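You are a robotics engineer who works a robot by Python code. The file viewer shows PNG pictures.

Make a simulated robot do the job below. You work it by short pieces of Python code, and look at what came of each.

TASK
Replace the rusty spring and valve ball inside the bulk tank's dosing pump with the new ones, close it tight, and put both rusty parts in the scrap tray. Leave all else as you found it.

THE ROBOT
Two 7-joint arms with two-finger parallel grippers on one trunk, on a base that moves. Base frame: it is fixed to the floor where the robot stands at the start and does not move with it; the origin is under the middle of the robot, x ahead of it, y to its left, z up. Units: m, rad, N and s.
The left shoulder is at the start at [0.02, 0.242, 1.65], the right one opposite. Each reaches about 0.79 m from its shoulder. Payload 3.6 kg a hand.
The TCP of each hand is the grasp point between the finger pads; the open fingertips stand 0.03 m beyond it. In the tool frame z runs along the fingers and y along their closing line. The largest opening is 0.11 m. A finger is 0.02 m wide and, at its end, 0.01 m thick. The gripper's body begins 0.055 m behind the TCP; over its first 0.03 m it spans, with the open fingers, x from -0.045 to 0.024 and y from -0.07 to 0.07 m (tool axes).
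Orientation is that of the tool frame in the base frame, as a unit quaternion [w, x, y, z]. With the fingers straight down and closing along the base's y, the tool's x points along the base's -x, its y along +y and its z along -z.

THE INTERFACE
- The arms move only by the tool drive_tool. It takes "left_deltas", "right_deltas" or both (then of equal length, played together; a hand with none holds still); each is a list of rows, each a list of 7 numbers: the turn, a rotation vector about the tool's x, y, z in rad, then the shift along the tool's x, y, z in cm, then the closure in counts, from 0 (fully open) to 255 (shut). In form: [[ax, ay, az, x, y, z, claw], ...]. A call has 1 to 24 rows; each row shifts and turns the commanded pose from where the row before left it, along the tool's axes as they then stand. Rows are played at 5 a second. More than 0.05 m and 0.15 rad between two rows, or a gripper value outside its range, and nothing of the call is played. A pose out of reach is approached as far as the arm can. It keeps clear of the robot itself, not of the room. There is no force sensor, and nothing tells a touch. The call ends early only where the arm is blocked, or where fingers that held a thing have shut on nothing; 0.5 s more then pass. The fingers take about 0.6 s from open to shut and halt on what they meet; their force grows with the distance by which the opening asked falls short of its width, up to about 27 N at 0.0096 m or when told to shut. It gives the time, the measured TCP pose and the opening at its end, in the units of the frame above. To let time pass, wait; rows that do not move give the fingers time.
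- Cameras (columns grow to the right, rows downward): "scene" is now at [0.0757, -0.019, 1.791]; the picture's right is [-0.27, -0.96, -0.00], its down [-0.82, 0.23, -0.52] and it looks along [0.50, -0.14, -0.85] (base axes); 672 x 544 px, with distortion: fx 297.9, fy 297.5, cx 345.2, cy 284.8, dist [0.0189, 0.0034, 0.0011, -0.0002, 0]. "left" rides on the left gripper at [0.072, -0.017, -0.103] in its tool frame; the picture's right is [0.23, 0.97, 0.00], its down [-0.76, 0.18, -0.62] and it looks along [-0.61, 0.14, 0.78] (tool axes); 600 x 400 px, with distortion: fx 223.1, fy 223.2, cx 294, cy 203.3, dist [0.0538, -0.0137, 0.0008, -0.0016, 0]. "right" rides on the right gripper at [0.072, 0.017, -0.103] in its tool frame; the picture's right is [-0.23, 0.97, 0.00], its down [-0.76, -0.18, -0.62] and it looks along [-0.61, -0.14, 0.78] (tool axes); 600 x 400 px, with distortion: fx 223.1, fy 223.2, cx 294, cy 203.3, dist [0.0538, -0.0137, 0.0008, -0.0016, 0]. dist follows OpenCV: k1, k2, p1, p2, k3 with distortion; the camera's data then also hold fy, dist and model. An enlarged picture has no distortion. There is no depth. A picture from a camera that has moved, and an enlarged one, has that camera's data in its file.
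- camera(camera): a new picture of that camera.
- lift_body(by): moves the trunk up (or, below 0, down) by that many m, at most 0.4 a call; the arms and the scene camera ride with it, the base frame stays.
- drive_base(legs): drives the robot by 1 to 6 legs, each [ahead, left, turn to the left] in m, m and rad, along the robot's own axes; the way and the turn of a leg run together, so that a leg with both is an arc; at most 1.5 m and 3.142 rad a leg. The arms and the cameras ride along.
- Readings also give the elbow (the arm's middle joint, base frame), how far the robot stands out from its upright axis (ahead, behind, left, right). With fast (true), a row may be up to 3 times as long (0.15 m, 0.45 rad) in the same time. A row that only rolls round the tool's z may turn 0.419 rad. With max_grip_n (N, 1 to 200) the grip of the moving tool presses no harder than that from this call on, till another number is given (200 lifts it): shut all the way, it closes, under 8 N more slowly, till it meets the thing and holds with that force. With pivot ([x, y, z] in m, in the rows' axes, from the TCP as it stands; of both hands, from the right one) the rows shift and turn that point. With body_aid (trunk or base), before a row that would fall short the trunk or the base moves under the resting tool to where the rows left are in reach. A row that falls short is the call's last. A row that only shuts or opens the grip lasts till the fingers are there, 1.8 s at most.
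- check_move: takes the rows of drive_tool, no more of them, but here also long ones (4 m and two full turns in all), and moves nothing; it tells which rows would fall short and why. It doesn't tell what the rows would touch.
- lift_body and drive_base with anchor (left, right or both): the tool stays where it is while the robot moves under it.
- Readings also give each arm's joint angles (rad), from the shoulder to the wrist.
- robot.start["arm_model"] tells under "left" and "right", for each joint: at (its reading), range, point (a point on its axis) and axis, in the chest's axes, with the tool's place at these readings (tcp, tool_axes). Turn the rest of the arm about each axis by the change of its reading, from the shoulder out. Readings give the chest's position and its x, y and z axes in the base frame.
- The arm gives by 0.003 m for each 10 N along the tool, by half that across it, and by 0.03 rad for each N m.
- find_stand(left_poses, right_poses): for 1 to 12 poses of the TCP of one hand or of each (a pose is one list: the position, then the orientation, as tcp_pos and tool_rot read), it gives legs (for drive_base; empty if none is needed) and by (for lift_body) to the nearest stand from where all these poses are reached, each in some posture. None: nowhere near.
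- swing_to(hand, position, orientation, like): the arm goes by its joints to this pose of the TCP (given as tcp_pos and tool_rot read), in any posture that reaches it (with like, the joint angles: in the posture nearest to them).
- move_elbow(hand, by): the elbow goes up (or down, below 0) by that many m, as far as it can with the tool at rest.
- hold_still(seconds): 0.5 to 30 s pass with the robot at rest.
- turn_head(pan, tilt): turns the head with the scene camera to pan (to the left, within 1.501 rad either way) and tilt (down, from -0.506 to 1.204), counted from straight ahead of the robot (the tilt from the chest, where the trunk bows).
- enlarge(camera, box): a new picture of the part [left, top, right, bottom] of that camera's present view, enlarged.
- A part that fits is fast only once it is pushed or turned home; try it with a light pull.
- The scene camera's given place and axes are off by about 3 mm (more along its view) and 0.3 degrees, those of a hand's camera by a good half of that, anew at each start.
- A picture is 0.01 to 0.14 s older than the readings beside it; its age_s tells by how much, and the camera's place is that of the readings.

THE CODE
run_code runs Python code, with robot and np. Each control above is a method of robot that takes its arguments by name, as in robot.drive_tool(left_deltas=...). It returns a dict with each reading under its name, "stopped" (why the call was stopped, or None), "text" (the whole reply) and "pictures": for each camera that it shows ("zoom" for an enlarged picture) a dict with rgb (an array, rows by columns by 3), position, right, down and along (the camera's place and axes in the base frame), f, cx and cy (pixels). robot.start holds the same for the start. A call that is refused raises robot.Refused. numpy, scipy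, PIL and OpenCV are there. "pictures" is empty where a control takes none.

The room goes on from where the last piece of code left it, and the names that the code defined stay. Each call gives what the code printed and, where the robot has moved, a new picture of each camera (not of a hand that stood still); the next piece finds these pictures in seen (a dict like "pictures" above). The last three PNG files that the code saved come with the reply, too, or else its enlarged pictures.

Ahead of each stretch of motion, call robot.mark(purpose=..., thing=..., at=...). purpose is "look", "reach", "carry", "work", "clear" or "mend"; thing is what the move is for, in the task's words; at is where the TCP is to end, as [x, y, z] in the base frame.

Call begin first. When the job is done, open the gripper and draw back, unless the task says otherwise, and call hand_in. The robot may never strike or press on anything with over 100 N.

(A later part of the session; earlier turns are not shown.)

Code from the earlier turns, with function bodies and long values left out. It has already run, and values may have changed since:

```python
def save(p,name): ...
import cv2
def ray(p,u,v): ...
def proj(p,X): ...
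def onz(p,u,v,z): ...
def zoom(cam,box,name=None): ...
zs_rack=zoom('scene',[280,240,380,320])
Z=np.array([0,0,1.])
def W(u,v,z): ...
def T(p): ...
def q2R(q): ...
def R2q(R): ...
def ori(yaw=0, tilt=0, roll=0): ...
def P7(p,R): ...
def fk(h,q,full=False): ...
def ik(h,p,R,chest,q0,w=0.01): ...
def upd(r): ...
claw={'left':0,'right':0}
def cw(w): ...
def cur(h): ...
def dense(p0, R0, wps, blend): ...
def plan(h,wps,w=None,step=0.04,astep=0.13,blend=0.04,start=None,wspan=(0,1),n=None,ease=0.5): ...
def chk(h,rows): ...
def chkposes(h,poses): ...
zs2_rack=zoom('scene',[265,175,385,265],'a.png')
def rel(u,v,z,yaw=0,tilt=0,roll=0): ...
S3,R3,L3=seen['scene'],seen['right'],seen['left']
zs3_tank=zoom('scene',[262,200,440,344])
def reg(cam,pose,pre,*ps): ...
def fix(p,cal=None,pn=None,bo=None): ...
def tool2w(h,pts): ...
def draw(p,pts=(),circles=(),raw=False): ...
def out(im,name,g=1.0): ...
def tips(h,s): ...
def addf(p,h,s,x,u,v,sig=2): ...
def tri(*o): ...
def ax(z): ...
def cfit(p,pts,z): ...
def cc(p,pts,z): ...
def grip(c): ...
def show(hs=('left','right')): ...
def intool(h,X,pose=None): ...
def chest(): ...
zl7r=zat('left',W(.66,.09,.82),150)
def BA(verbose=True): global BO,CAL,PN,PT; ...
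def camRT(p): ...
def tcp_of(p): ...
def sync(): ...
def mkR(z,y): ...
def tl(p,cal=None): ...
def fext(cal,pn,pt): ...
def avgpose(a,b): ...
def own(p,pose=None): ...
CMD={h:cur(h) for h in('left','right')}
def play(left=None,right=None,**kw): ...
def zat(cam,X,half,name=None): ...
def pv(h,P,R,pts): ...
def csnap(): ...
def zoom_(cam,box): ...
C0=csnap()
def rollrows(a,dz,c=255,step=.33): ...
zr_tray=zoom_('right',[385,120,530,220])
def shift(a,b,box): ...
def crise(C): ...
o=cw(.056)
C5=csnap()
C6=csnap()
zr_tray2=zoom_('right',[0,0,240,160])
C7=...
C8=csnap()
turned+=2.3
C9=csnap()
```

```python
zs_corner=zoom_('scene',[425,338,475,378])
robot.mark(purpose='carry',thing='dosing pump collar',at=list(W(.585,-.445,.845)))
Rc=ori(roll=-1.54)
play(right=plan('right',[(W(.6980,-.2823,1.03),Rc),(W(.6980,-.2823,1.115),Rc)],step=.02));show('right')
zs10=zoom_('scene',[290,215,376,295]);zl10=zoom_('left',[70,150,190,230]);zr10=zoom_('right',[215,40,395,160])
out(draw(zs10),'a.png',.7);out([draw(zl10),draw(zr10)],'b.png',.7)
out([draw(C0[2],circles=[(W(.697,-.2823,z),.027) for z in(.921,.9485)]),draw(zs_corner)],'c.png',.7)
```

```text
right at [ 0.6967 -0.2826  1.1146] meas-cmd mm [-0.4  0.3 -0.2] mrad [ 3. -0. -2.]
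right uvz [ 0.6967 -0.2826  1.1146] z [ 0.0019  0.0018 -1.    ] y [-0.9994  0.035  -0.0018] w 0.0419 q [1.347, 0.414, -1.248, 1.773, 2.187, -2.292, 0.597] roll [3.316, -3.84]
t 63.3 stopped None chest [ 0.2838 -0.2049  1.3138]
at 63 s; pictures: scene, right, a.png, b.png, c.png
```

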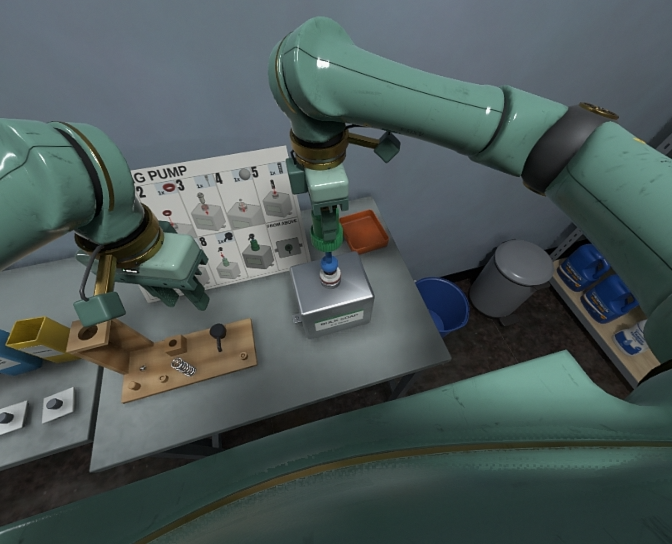

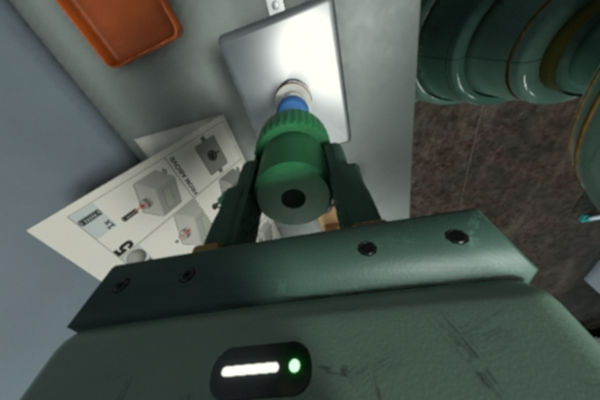

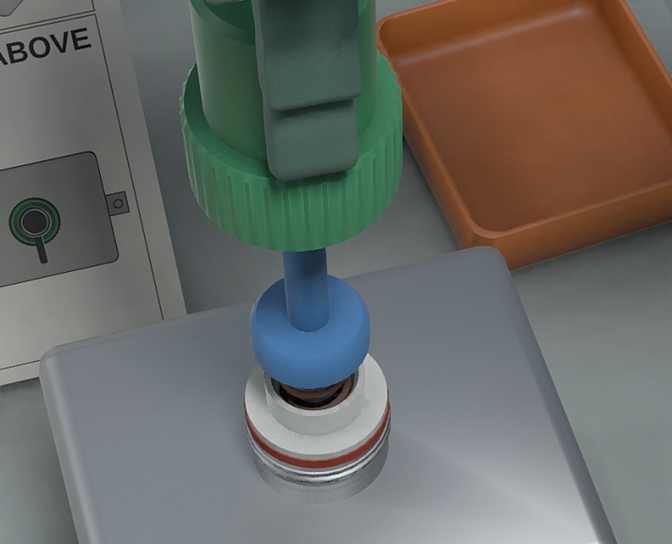

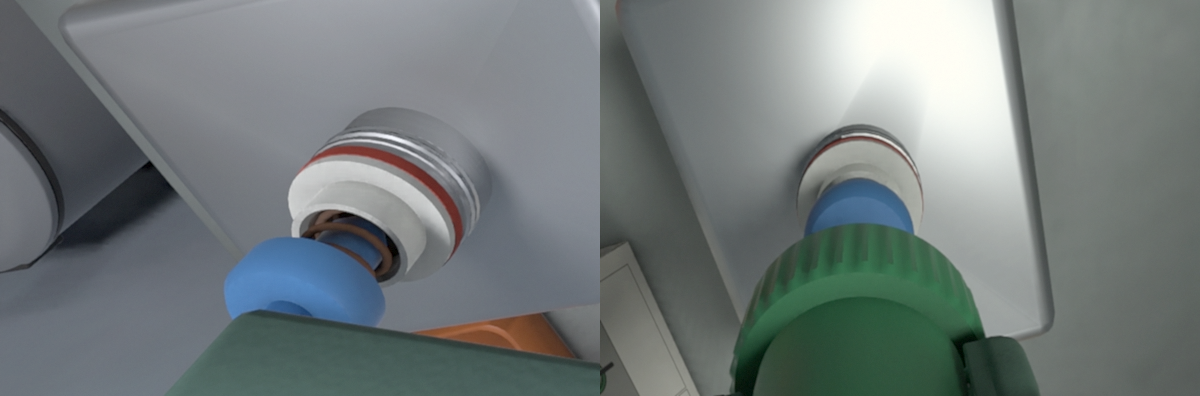

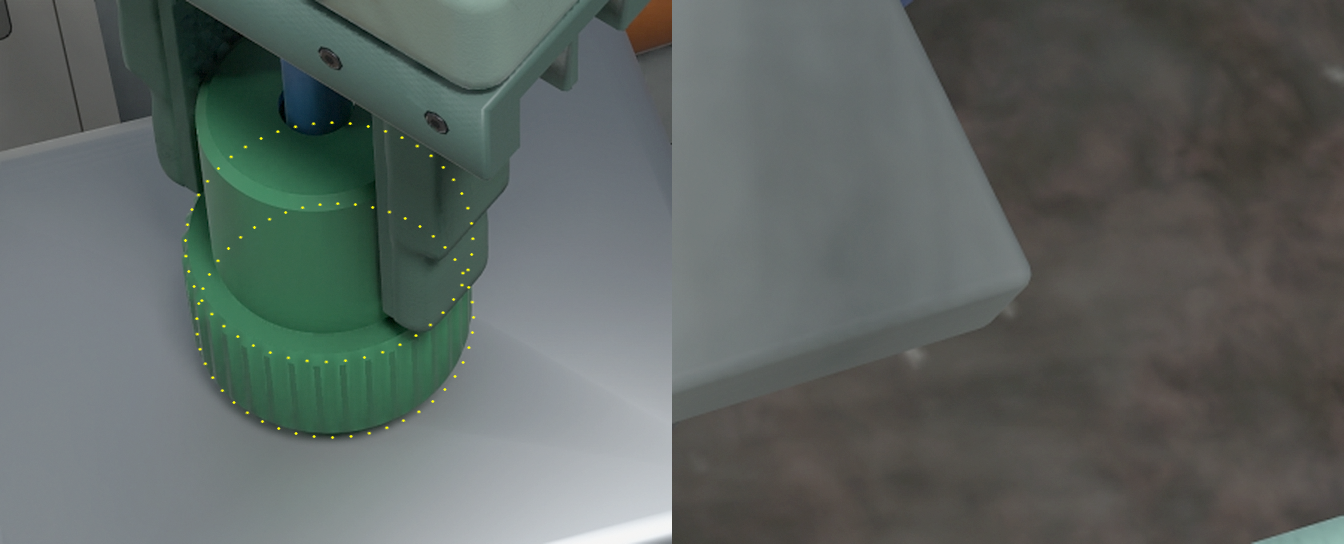

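```python
a=zat('left',W(.697,-.19,.784),18);b=zat('scene',W(.697,-.19,.784),14)
out([draw(a),draw(b)],'a.png',.7)
X=onz(fix(zs2_rack),360,468,.7905);print(T(X),[proj(fix(zs2_rack),X-d*Z)[0] for d in(.006,.008,.01)])
im=np.asarray(zs2_rack['rgb']).astype(int);print(im[460:486,350:370].mean(1).round())
```

```text
[0.6015 0.0549 0.7905] [array([360.6815, 475.3614]), array([360.8665, 477.774 ]), array([361.0506, 480.1768])]
[[135. 109.  76.]
 [135. 108.  75.]
 [133. 107.  73.]
 [133. 107.  73.]
 [135. 108.  74.]
 [136. 109.  76.]
 [145. 119.  87.]
 [147. 122.  91.]
 [128. 103.  74.]
 [109.  86.  60.]
 [ 83.  65.  42.]
 [ 68.  52.  33.]
 [ 70.  56.  39.]
 [ 69.  55.  38.]
 [ 68.  55.  37.]
 [ 66.  52.  35.]
 [ 64.  50.  33.]
 [ 67.  55.  39.]
 [ 52.  45.  33.]
 [ 57.  55.  49.]
 [ 62.  65.  63.]
 [ 66.  70.  70.]
 [ 66.  71.  71.]
 [ 76.  81.  80.]
 [ 83.  89.  88.]
 [ 85.  91.  90.]]
at 63 s; pictures: a.png
```

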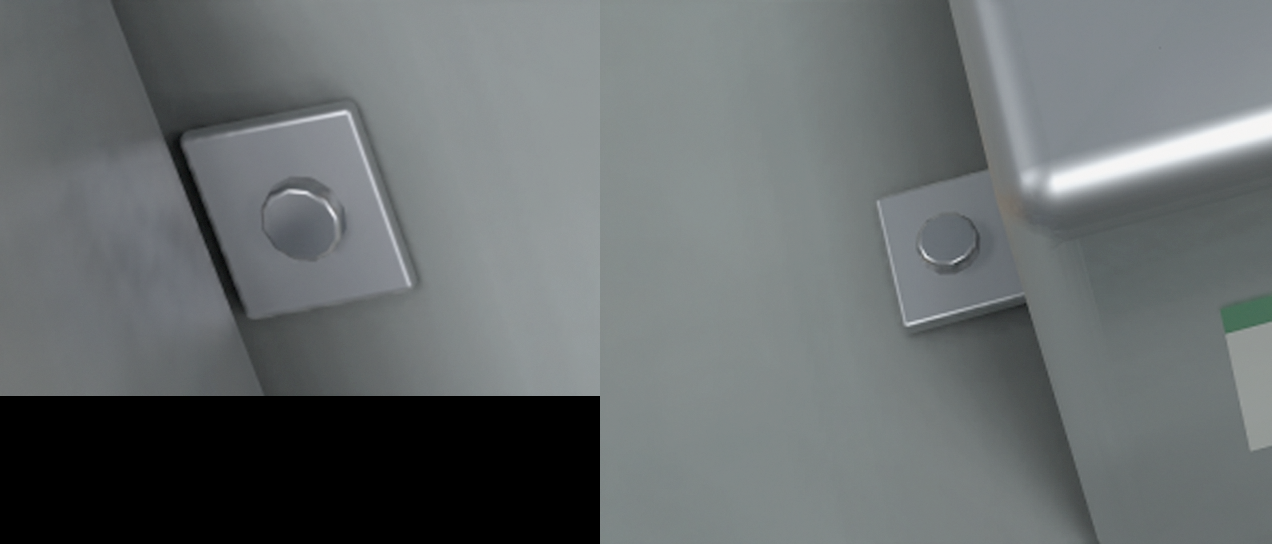

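```python
print('bolt top',T(tri((fix(a),301,223),(fix(b),347,239))[0]),'tab corner',T(tri((fix(a),347,113),(fix(b),308,324))[0]))
rr=plan('right',[(W(.60,-.44,1.105),Rc),(W(.585,-.445,.95),Rc),(W(.585,-.445,.86),Rc)],blend=.07)
rr+=plan('right',[(W(.585,-.445,.8445),Rc)],start=(W(.585,-.445,.86),Rc),step=.008)
rl=[[0]*6+[claw['left']]]*4+plan('left',[(W(.697,-.27,1.095),ori()),(W(.6975,-.282,1.075),ori())],w=.032)
play(left=rl,right=rr);show()
zs11=zoom_('scene',[298,235,366,295]);zl11=zoom_('left',[235,85,355,190]);zr11=zoom_('right',[230,95,365,235])
out(draw(zs11),'a.png',.7);out([draw(zl11),draw(zr11)],'b.png',.7)
```

```text
bolt top [ 0.6959 -0.1903  0.7879] tab corner [ 0.6849 -0.1815  0.7842]
   left at [ 0.696  -0.2836  1.0768] meas-cmd mm [-1.8 -2.6  1.7] mrad [4. 2. 1.]
   right at [ 0.584  -0.4449  0.8463] meas-cmd mm [-1.7  1.4  1.2] mrad [2. 3. 1.]
left uvz [ 0.696  -0.2836  1.0768] z [-0.003   0.0017 -1.    ] y [0.0041 1.     0.0016] w 0.0324 q [1.237, -0.112, -1.197, 1.312, 1.936, -2.337, 2.136] roll [5.236, -1.571]
right uvz [ 0.584  -0.4449  0.8463] z [-0.0036 -0.0009 -1.    ] y [-0.9996  0.0271  0.0036] w 0.0419 q [0.478, 0.85, -1.091, 1.918, 1.262, -1.655, -0.077] roll [3.665, -2.967]
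t 66.9 stopped None chest [ 0.2838 -0.2057  1.3123]
at 67 s; pictures: scene, right, left, a.png, b.png
```

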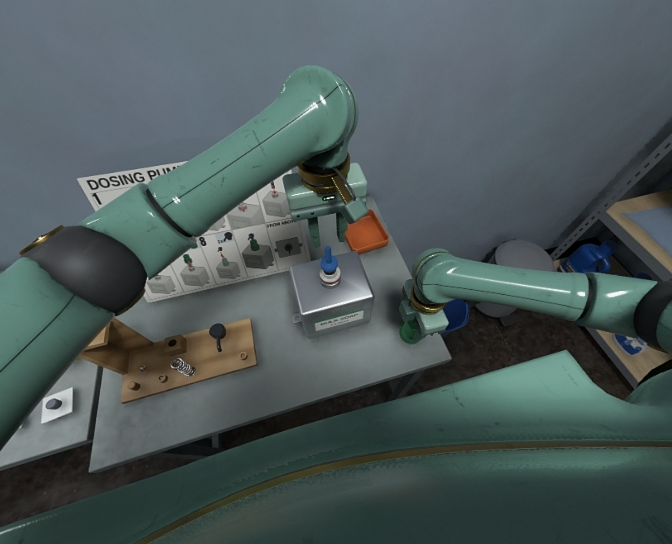

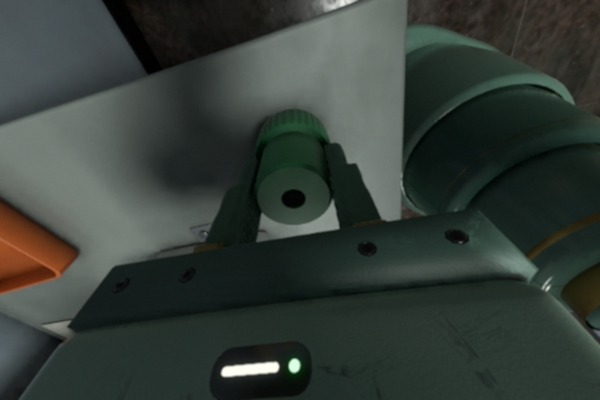

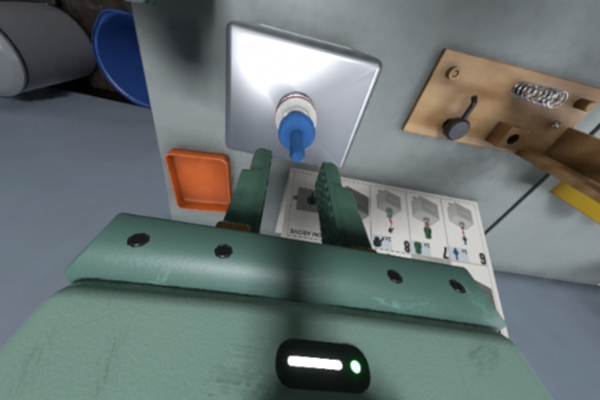

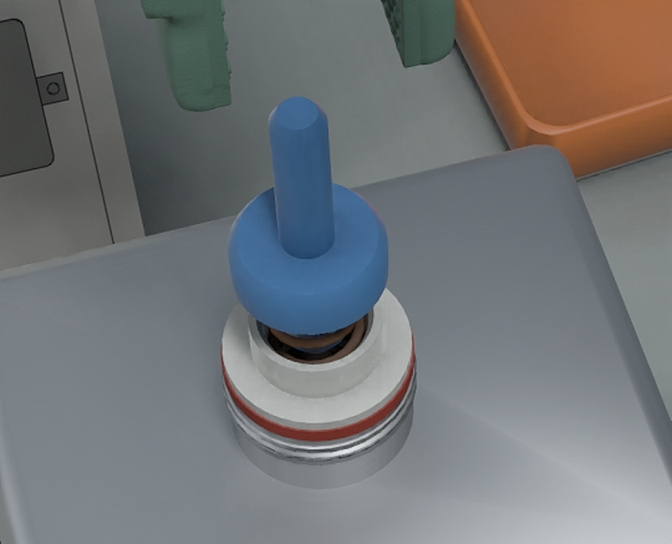

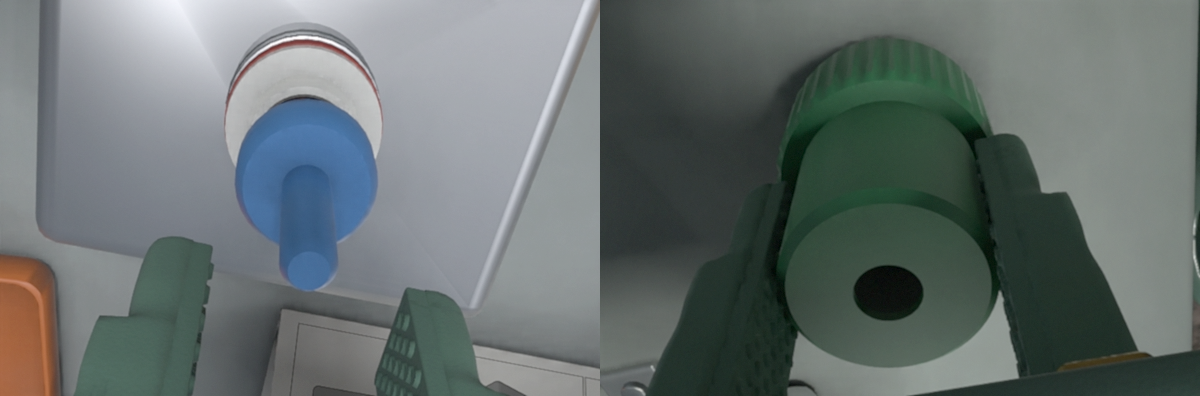

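```python
for c in[(.60,-.49,1.12,0),(.62,-.49,1.10,0),(.62,-.49,1.10,.15),(.64,-.49,1.10,.2)]:
    print(c,pv('right',W(*c[:3]),ori(c[3]),[W(.697,-.282,z) for z in(.92,.99,1.04)]).tolist())
play(right=[[0,0,0,0,0,.15,255]]);COLLAR_REST=cur('right')
RWAIT=(W(.63,-.49,1.11),ori(.15))
robot.mark(purpose='clear',thing='dosing pump collar',at=list(RWAIT[0]))
play(right=grip(cw(.06)))
zr12c=zoom_('right',[230,95,365,235])
play(right=plan('right',[(W(.584,-.445,.93),Rc),RWAIT],w=.04,wspan=(.4,1)));show('right')
zr12=zat('right',W(.697,-.282,.98),65)
out([draw(zr12c),draw(zr12)],'a.png',.7)
```

```text
(0.6, -0.49, 1.12, 0) [[459.0, 134.0], [495.0, 158.0], [533.0, 183.0]]
(0.62, -0.49, 1.1, 0) [[472.0, 125.0], [516.0, 149.0], [563.0, 176.0]]
(0.62, -0.49, 1.1, 0.15) [[454.0, 150.0], [490.0, 178.0], [529.0, 207.0]]
(0.64, -0.49, 1.1, 0.2) [[454.0, 143.0], [491.0, 170.0], [531.0, 199.0]]
   right at [ 0.5849 -0.4453  0.8446] meas-cmd mm [-0.8  1.   1. ] mrad [1. 3. 1.]
   right at [ 0.5846 -0.4454  0.8447] meas-cmd mm [-1.1  0.9  1.1] mrad [1. 3. 1.]
   right at [ 0.6283 -0.49    1.1089] meas-cmd mm [-1.8  0.7 -0.2] mrad [-3. -0. -3.]
right uvz [ 0.6283 -0.49    1.1089] z [ 0.0035 -0.004  -1.    ] y [-0.1455  0.9893 -0.0044] w 0.042 q [1.203, 1.129, -1.117, 2.192, 2.201, -2.143, 1.614] roll [1.396, -5.061]
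t 72.1 stopped None chest [ 0.2838 -0.2057  1.3123]
at 72 s; pictures: scene, right, a.png
```

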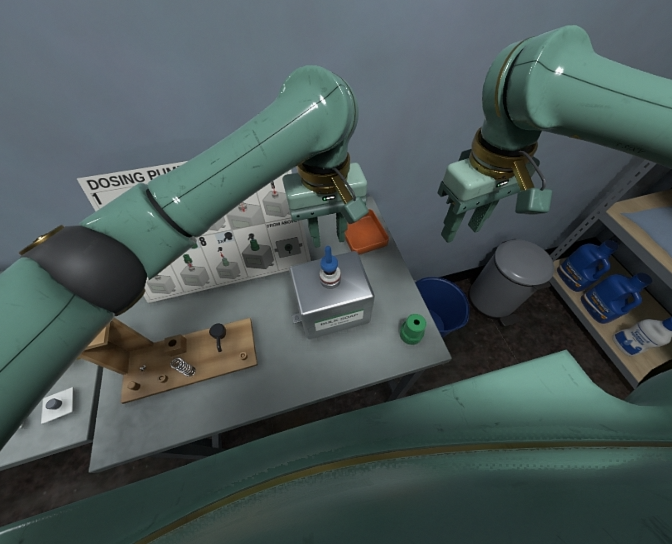

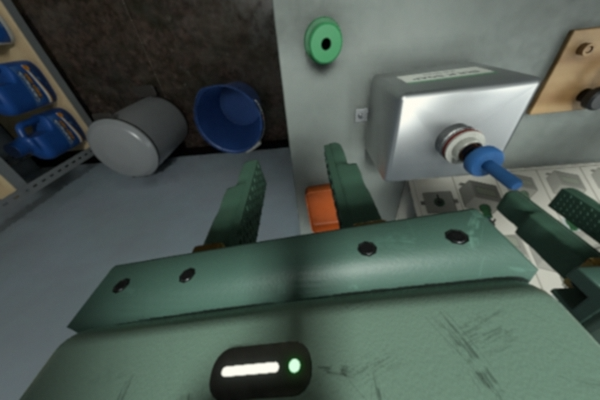

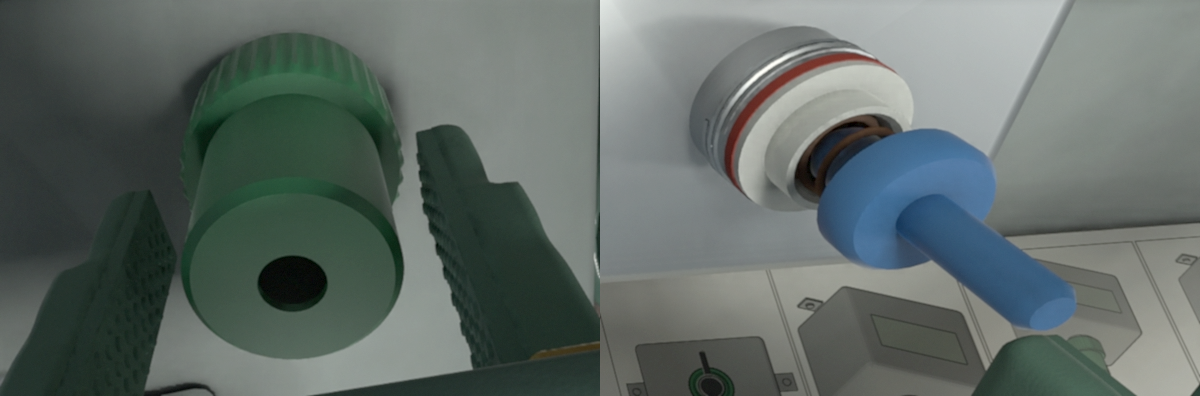

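```python
def vw(p): return fix(p) if p['cam']=='scene' else own(p)
def tri2(*o):
    X,e=tri(*[(vw(p),u,v) for p,u,v in o]);print(T(X),e);return X
ptop=tri2((zs11,296,113),(zl11,309,271),(zr12,452,313))
pdisc=tri2((zs11,305,235),(zl11,306,187),(zr12,324,217))
A=lambda z:W(.697,-.2822,z)
cs=[(A(.958),.0145),(A(.958),.012),(A(.9455),.0145),(A(.9455),.022),(A(.917),.0215)]
out([draw(vw(zs11),circles=cs,raw=True),draw(vw(zr12),circles=cs,raw=True)],'a.png',.7);out(draw(vw(zl10),circles=cs,raw=True),'b.png',.7)
```

```text
[ 0.6975 -0.2813  1.027 ] [0.0001, 0.0004, 0.0003]
[ 0.6972 -0.2814  0.9858] [0.0003, 0.0009, 0.0007]
at 72 s; pictures: a.png, b.png
```

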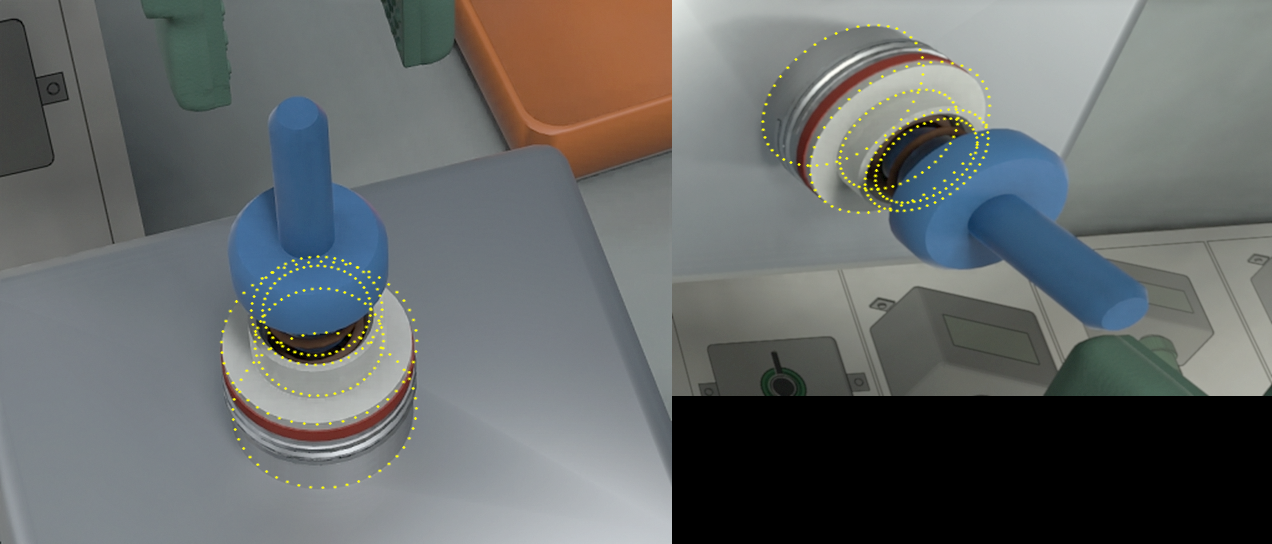

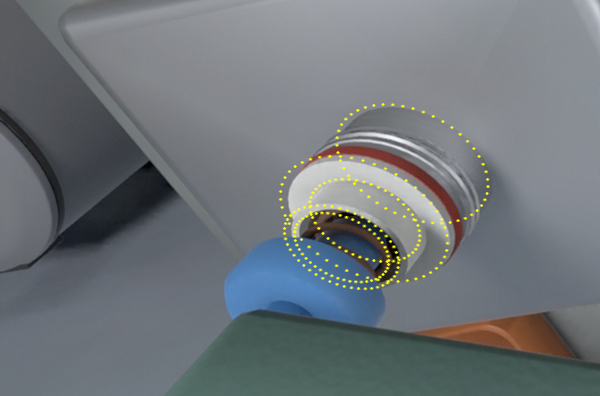

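```python
robot.mark(purpose='reach',thing='pump piston',at=list(W(.6974,-.2815,1.024)))
play(left=plan('left',[(W(.6974,-.2815,1.024),ori())],w=.024,step=.022)+grip(255));show('left');G_pist=cur('left')
zl13=zoom_('left',[245,130,345,215])
robot.mark(purpose='carry',thing='pump piston',at=list(W(.6903,.0824,.873)))
play(left=plan('left',[(W(.6972,-.2815,1.075),ori())],step=.015));show('left')
zl14=zoom_('left',[245,130,345,215]);zr14=zat('right',W(.697,-.282,.995),75);zs14=zoom_('scene',[290,222,374,292])
out([draw(zl13),draw(zl14)],'a.png',.7);out([draw(zs14),draw(zr14)],'b.png',.7)
```

```text
left at [ 0.6971 -0.2827  1.0241] meas-cmd mm [-2.1 -3.5  1.8] mrad [-1. -2. -2.]
left uvz [ 0.6971 -0.2827  1.0241] z [ 0.0029 -0.0057 -1.    ] y [ 0.0026  1.     -0.0057] w 0.0111 q [1.119, -0.108, -1.201, 1.279, 1.738, -2.22, 2.002] roll [4.887, -1.047]
t 73.7 stopped None chest [ 0.2838 -0.2057  1.3123]
   left at [ 0.6984 -0.2817  1.0757] meas-cmd mm [-1.  -3.6  2.5] mrad [4. 2. 4.]
left uvz [ 0.6984 -0.2817  1.0757] z [-0.004   0.0048 -1.    ] y [-0.0063  1.      0.0049] w 0.0111 q [1.23, -0.106, -1.192, 1.311, 1.93, -2.34, 2.138] roll [5.236, -1.571]
t 75.2 stopped None chest [ 0.2838 -0.2057  1.3128]
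at 75 s; pictures: scene, left, a.png, b.png
```

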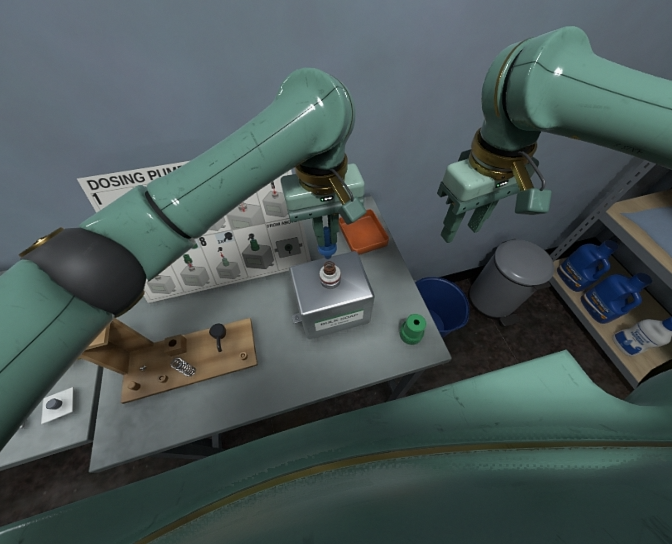

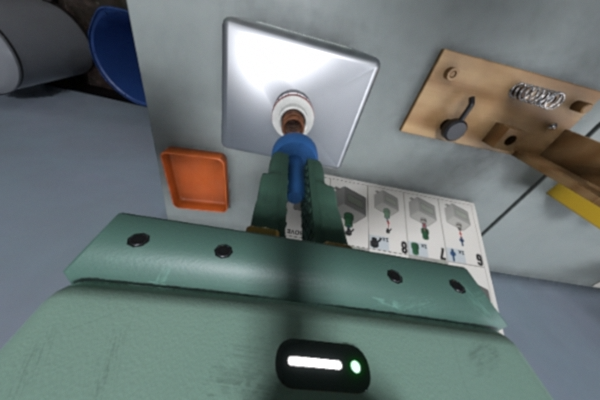

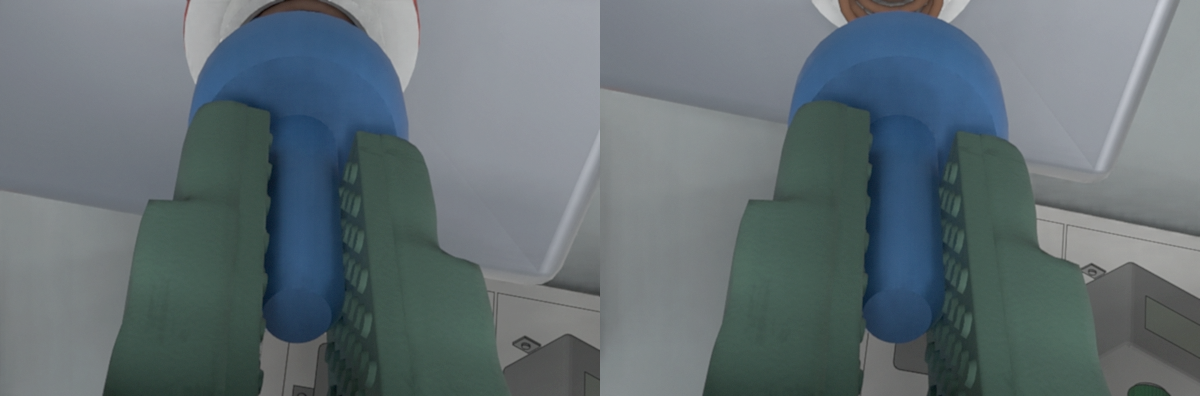

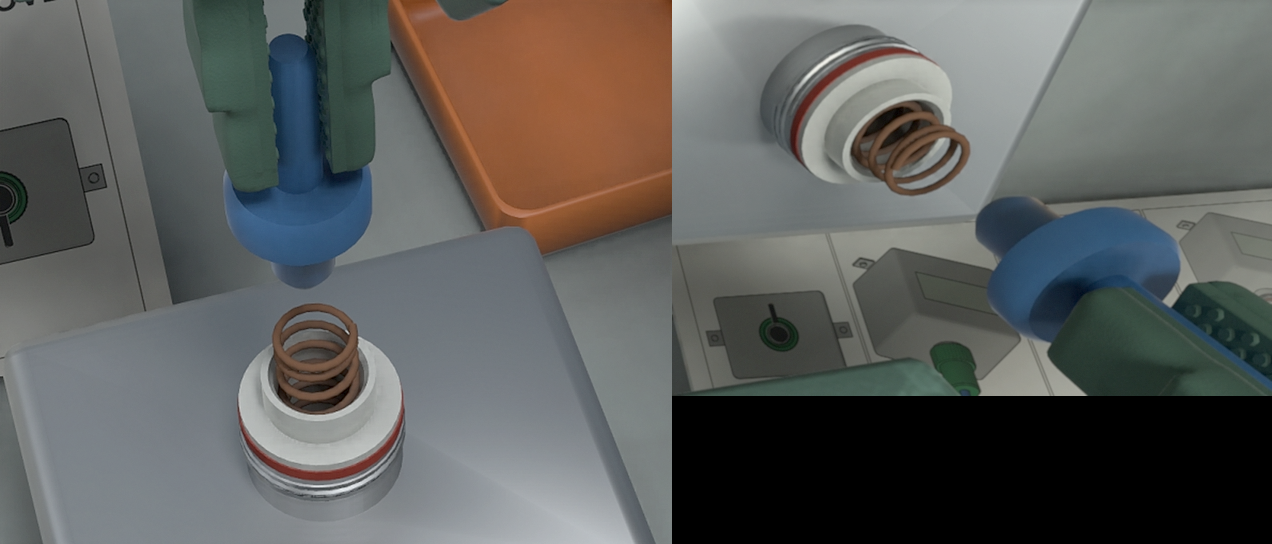

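```python
print('stem top in tool',onz(tl(zl14),298,315,-.003))
def cfit_t(p,pts,z):
    X=np.array([onz(tl(p),u,v,z) for u,v in pts])[:,:2]
    s=np.linalg.lstsq(np.c_[2*X,np.ones(len(X))],(X**2).sum(1),rcond=None)[0];return s[:2],np.sqrt(s[2]+s[0]**2+s[1]**2)
def tcirc(h,lst,off=(0,0)):
    P,R=cur(h);return [(P+R.apply([off[0],off[1],z]),r,R.as_matrix()) for z,r in lst]
PIS=[(-.003,.004),(.038,.006),(.038,.015),(.042,.0172),(.052,.0172),(.07,.0075),(.075,.005)]
cs=tcirc('left',PIS)
out([draw(vw(zs14),circles=cs,raw=True),draw(vw(zr14),circles=cs,raw=True)],'a.png',.7)
zl14r=zoom_('left',[440,70,600,200]);zs14r=zoom_('scene',[55,290,205,410])
out([draw(vw(zl14),circles=cs,raw=True),draw(zl14r)],'b.png',.7);out(draw(zs14r),'c.png',.7)
for n,o in dict(nr=[(zs2_rack,163,145),(zs_rack,178,187),(L3,395,175)],nl=[(zs2_rack,21,146),(zs_rack,61,188),(L3,439,186)],fr=[(zs2_rack,168,52),(zs_rack,183,93),(L3,380,213)]).items():
    X,e=tri(*[(fix(p),u,v) for p,u,v in o]);print(n,T(X),e)
for uv in[(86,377),(105,376),(209,302),(115,303)]: print(T(onz(fix(zs2_rack),*uv,.7905)))
print('hole',cfit(zl7r,[(222,281),(270,268),(252,255),(240,295)],.821))
ospr=tri2((zs14,315,337),(zr14,256,166))
```

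```text
stem top in tool [ 0.    -0.    -0.003]
nr [0.6582 0.1346 0.9438] [0.0017, 0.0025, 0.004]
nl [0.6576 0.1958 0.9454] [0.0006, 0.0008, 0.0014]
fr [0.7143 0.1372 0.9506] [0.0011, 0.0009, 0.0007]
[0.6596 0.1971 0.7905]
[0.6602 0.1875 0.7905]
[0.7108 0.1379 0.7905]
[0.7101 0.1876 0.7905]
hole (array([ 0.6869, -0.1088,  0.821 ]), np.float64(0.008514435671945637))
[ 0.6977 -0.2818  0.9717] [0.0005, 0.0005]
at 75 s; pictures: a.png, b.png, c.png
```

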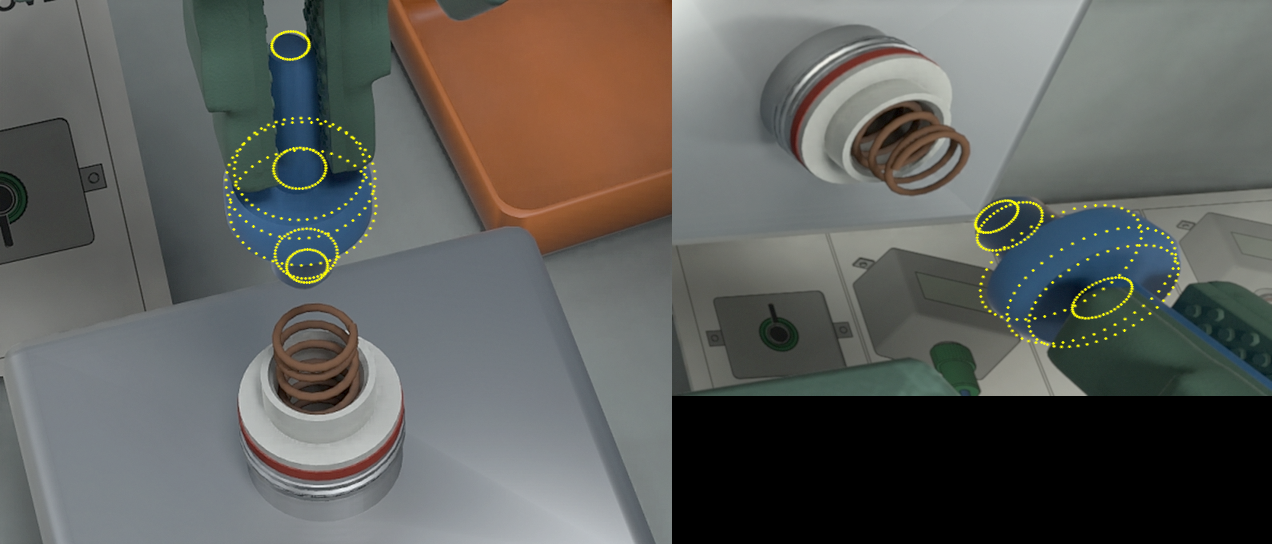

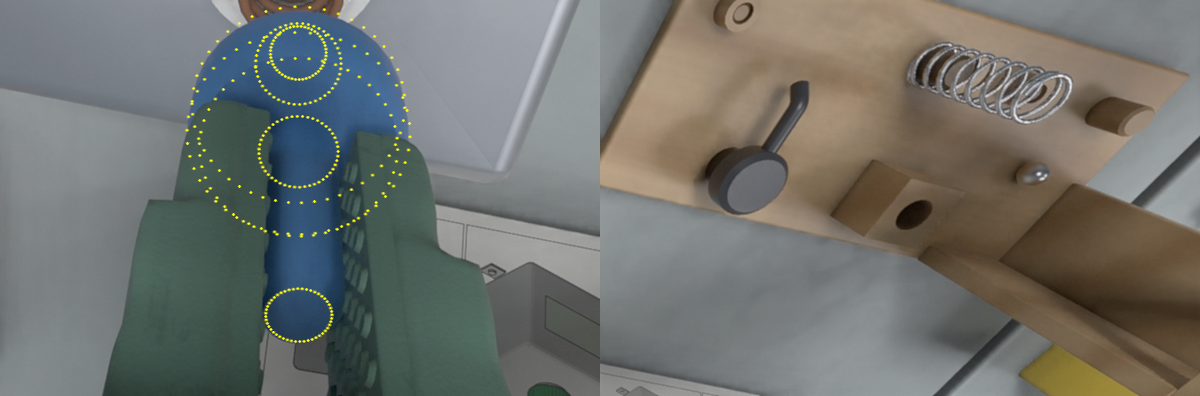

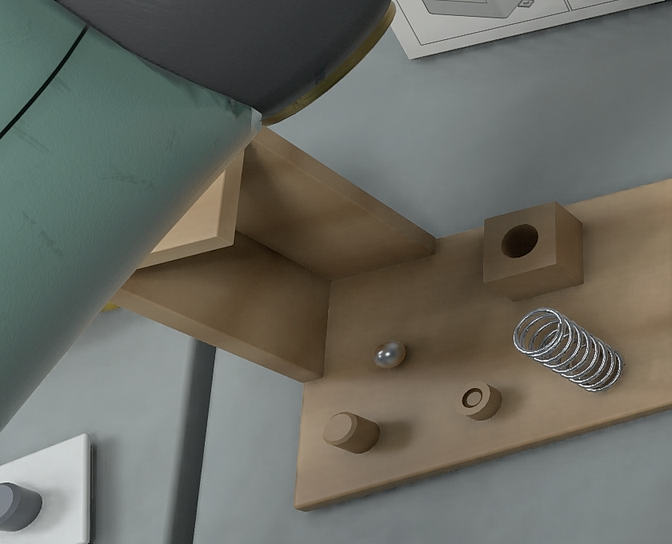

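```python
Rp=ori(1.571)
rl=plan('left',[(W(.68,.03,1.07),ori(1.25)),(W(.6905,.078,.99),Rp),(W(.6907,.083,.908),Rp)],blend=.05)
rr=[[0]*6+[claw['right']]]*4+plan('right',[(W(.69,-.30,1.07),ori()),(W(.6977,-.2818,1.02),ori())],w=.036,n=10)
play(left=rl,right=rr);show()
zs15=zat('scene',PT['hole']+.02*Z,32);zl15=zoom_('left',[215,70,375,190]);zr15=zoom_('right',[245,100,345,190]);zl15b=zoom_('left',[150,0,600,300])
out(draw(vw(zs15),circles=tcirc('left',PIS)+[(PT['hole'],.0085)],raw=True),'a.png',.6)
out([draw(vw(zl15),circles=[(PT['hole'],.0085)],raw=True),draw(vw(zr15),circles=[(ospr,.0095),(A(.957),.0145)],raw=True)],'b.png',.7)
out(draw(vw(zl15b),[PT[k] for k in('ball','bigpeg','peg','cupR','cupL','hole','spring')],raw=True),'c.png',.7)
```

```text
left at [0.6925 0.0826 0.9061] meas-cmd mm [-1.1 -3.4  2. ] mrad [ 1.  3. -1.]
   right at [ 0.6983 -0.2802  1.0207] meas-cmd mm [-1.2  2.4 -0.1] mrad [-2.  2. -1.]
left uvz [0.6925 0.0826 0.9061] z [-0.0015 -0.003  -1.    ] y [-1.      0.0048  0.0015] w 0.011 q [0.813, 0.843, -1.124, 1.662, 1.564, -1.703, 2.817] roll [5.76, -0.175]
right uvz [ 0.6983 -0.2802  1.0207] z [ 0.0003  0.0009 -1.    ] y [0.0007 1.     0.0009] w 0.0359 q [1.157, 0.403, -1.29, 1.707, 1.871, -2.105, 1.941] roll [1.047, -5.236]
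t 79.6 stopped None chest [ 0.2838 -0.2053  1.3126]
at 80 s; pictures: scene, right, left, a.png, b.png, c.png
```

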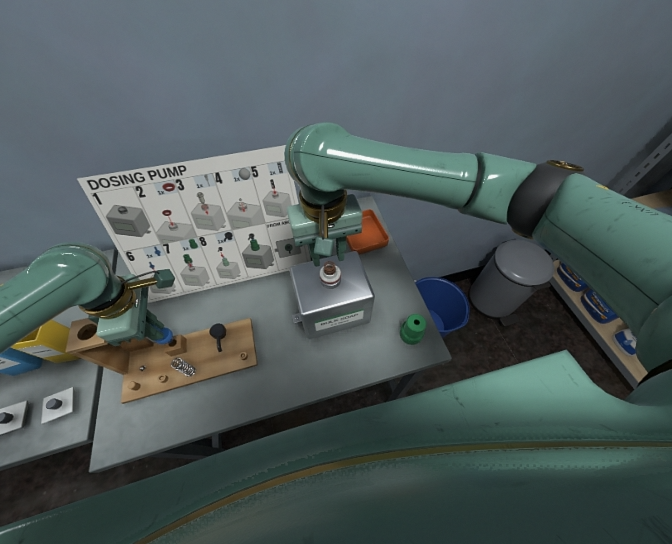

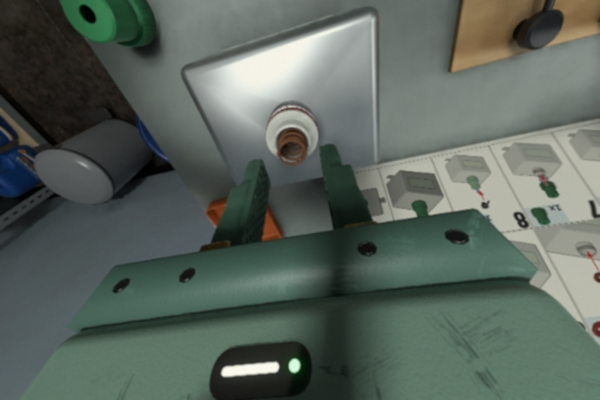

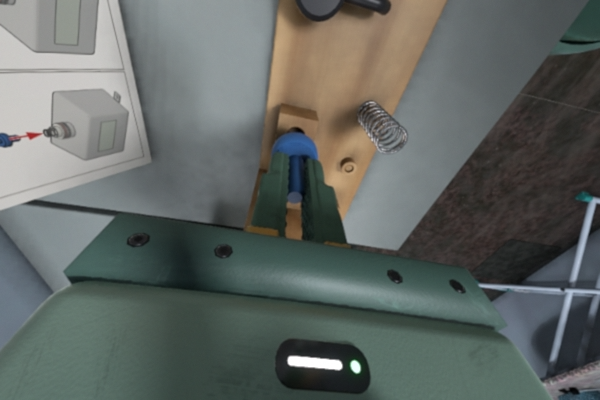

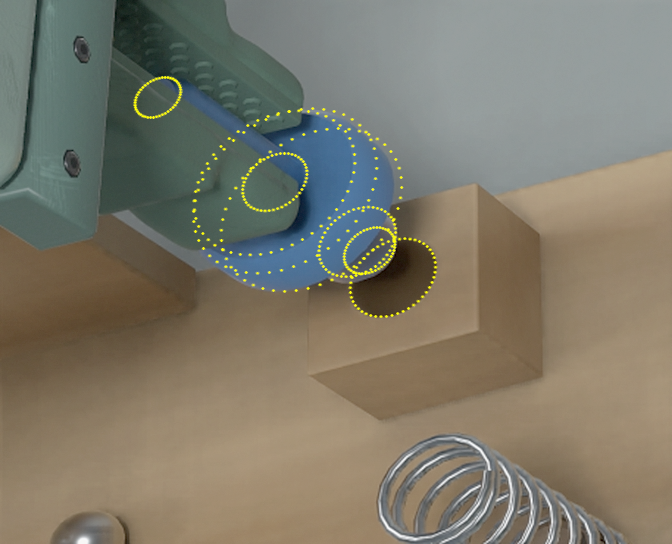

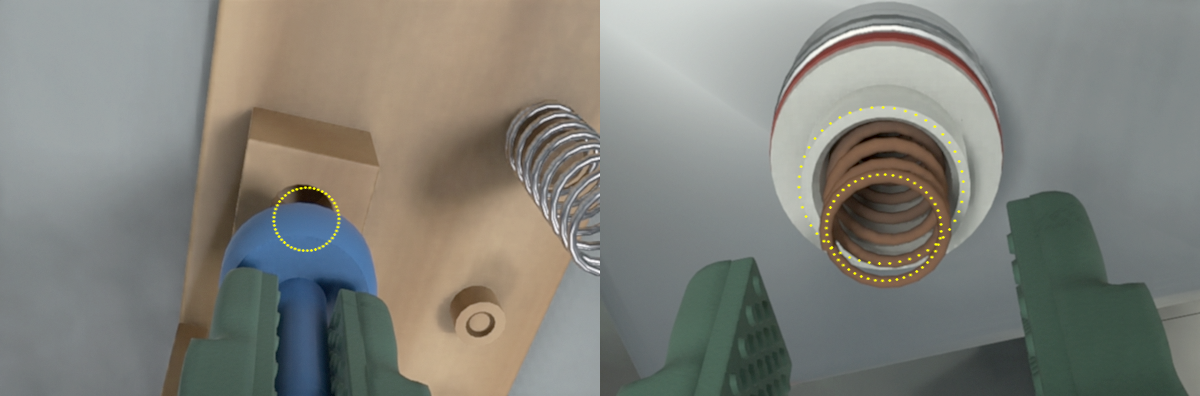

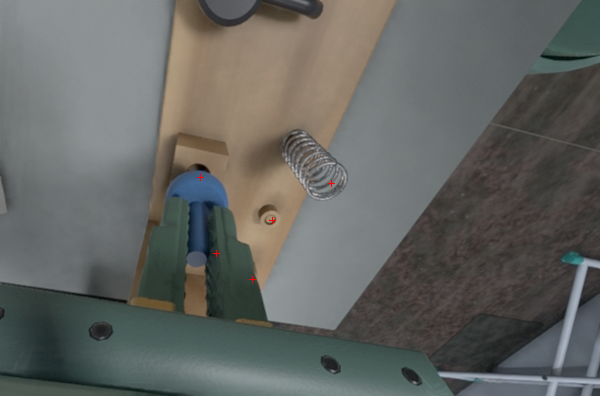

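```python
play(left=plan('left',[(W(.6911,.0828,.900),Rp),(W(.6911,.0828,.8715),Rp)],step=.009,blend=.003));show('left')
zs16=zat('scene',PT['hole']+.02*Z,32);zl16=zoom_('left',[245,130,345,215])
out(draw(vw(zs16),circles=tcirc('left',PIS[:5])+[(PT['hole'],.0172)],raw=True),'a.png',.6);out([draw(zl14),draw(zl16)],'b.png',.7)
out([draw(zr_tray),draw(zr_tray2)],'c.png',.7)
```

```text
left at [0.6909 0.0833 0.8719] meas-cmd mm [-1.4 -2.9  2.4] mrad [-0.  0.  0.]
left uvz [0.6909 0.0833 0.8719] z [ 0.003  -0.0012 -1.    ] y [-1.     -0.0011 -0.003 ] w 0.011 q [0.761, 0.803, -1.129, 1.58, 1.473, -1.611, 2.754] roll [5.76, -0.175]
t 81.1 stopped None chest [ 0.2837 -0.2054  1.3126]
at 81 s; pictures: scene, left, a.png, b.png, c.png
```

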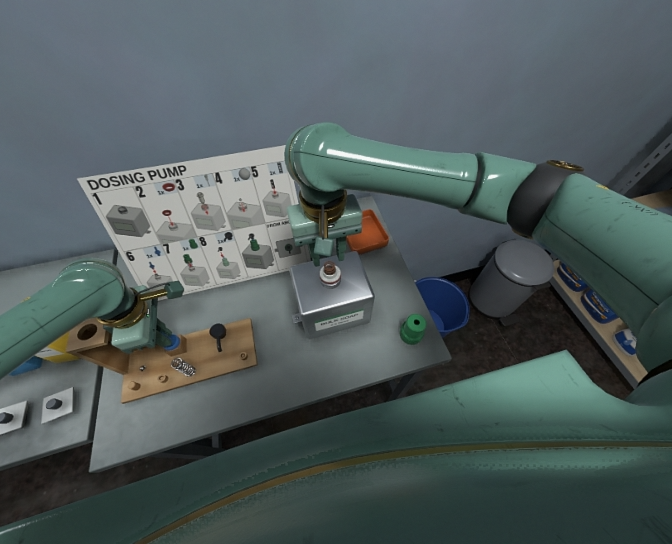

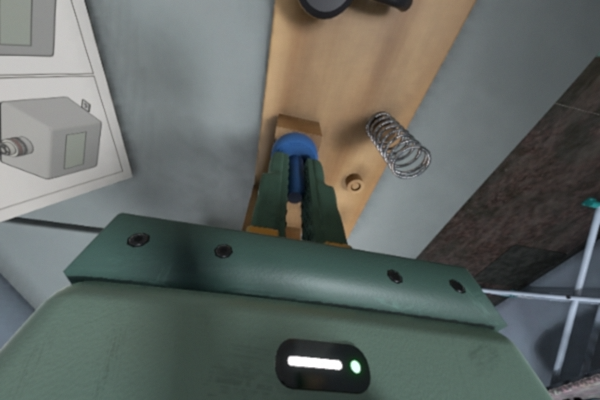

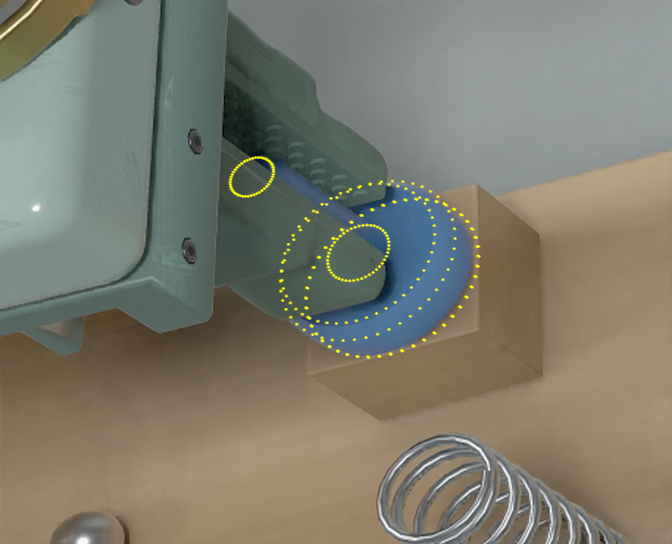

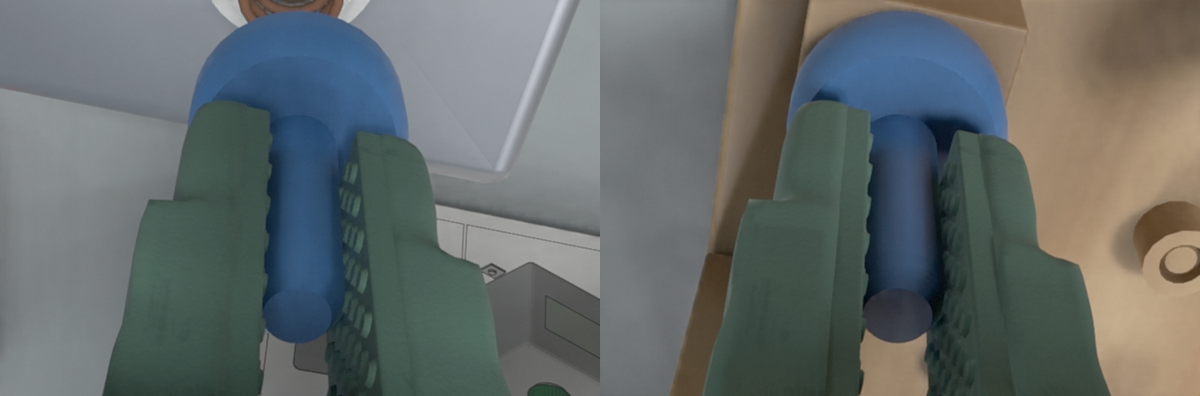

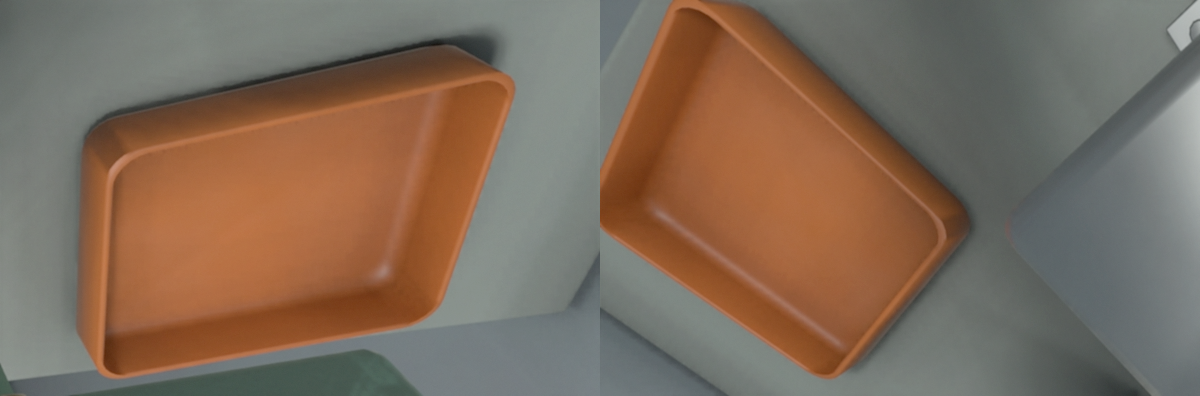

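```python
PIST_REST=cur('left')
def boxlines(im,p,P,R,b,col=(255,0,0)):
    import itertools
    c=np.array(list(itertools.product(*b)));uv=proj(p,P+R.apply(c))
    for i in range(8):
        for j in range(i):
            if (c[i]!=c[j]).sum()==1: cv2.line(im,tuple(int(x) for x in uv[i]),tuple(int(x) for x in uv[j]),col,1,cv2.LINE_AA)
    return im
BOX=[[(-.045,.024),(-.07,.07),(-.085,-.055)],[(-.045,.024),(-.06,.06),(-.115,-.085)]]
ims=[]
for h in('left','right'):
    z=zat('scene',tool2w(h,[0,0,-.09])[0],75);im=draw(vw(z),circles=tcirc(h,[(-.13,.042),(-.16,.042)]),raw=True)
    for b in BOX+[[(.055,.105),(-.017-.02,-.017+.02) if h=='left' else (-.003,.037),(-.135,-.09)]]: boxlines(im,vw(z),*cur(h),b)
    ims.append(im)
out(ims,'a.png',.7)
zsb=zat('scene',PT['ball'],12);out([draw(zsb,[PT['ball']]),draw(zl14r,[PT['ball']])],'b.png',.7)
for n,o in dict(nl=[(zs3_tank,349,187),(zr_tray,117,162),(zr_tray2,345,232)],fl=[(zs3_tank,290,68),(zr_tray,511,82),(zr_tray2,80,3)],fr=[(zs3_tank,412,37),(zr_tray,434,314)],nr=[(zs3_tank,477,149),(zr_tray,106,374),(zr_tray2,228,377)]).items(): print(n,end=' ');tri2(*o)
```

```text
nl [ 0.8441 -0.3808  0.8085] [0.0002, 0.0004, 0.0002]
fl [ 0.7161 -0.3     1.0616] [0.0143, 0.0759, 0.0697]
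fr [ 0.981  -0.4728  0.8045] [0.002, 0.002]
nr [ 0.7804 -0.382   0.946 ] [0.0547, 0.0262, 0.0362]
at 81 s; pictures: a.png, b.png
```

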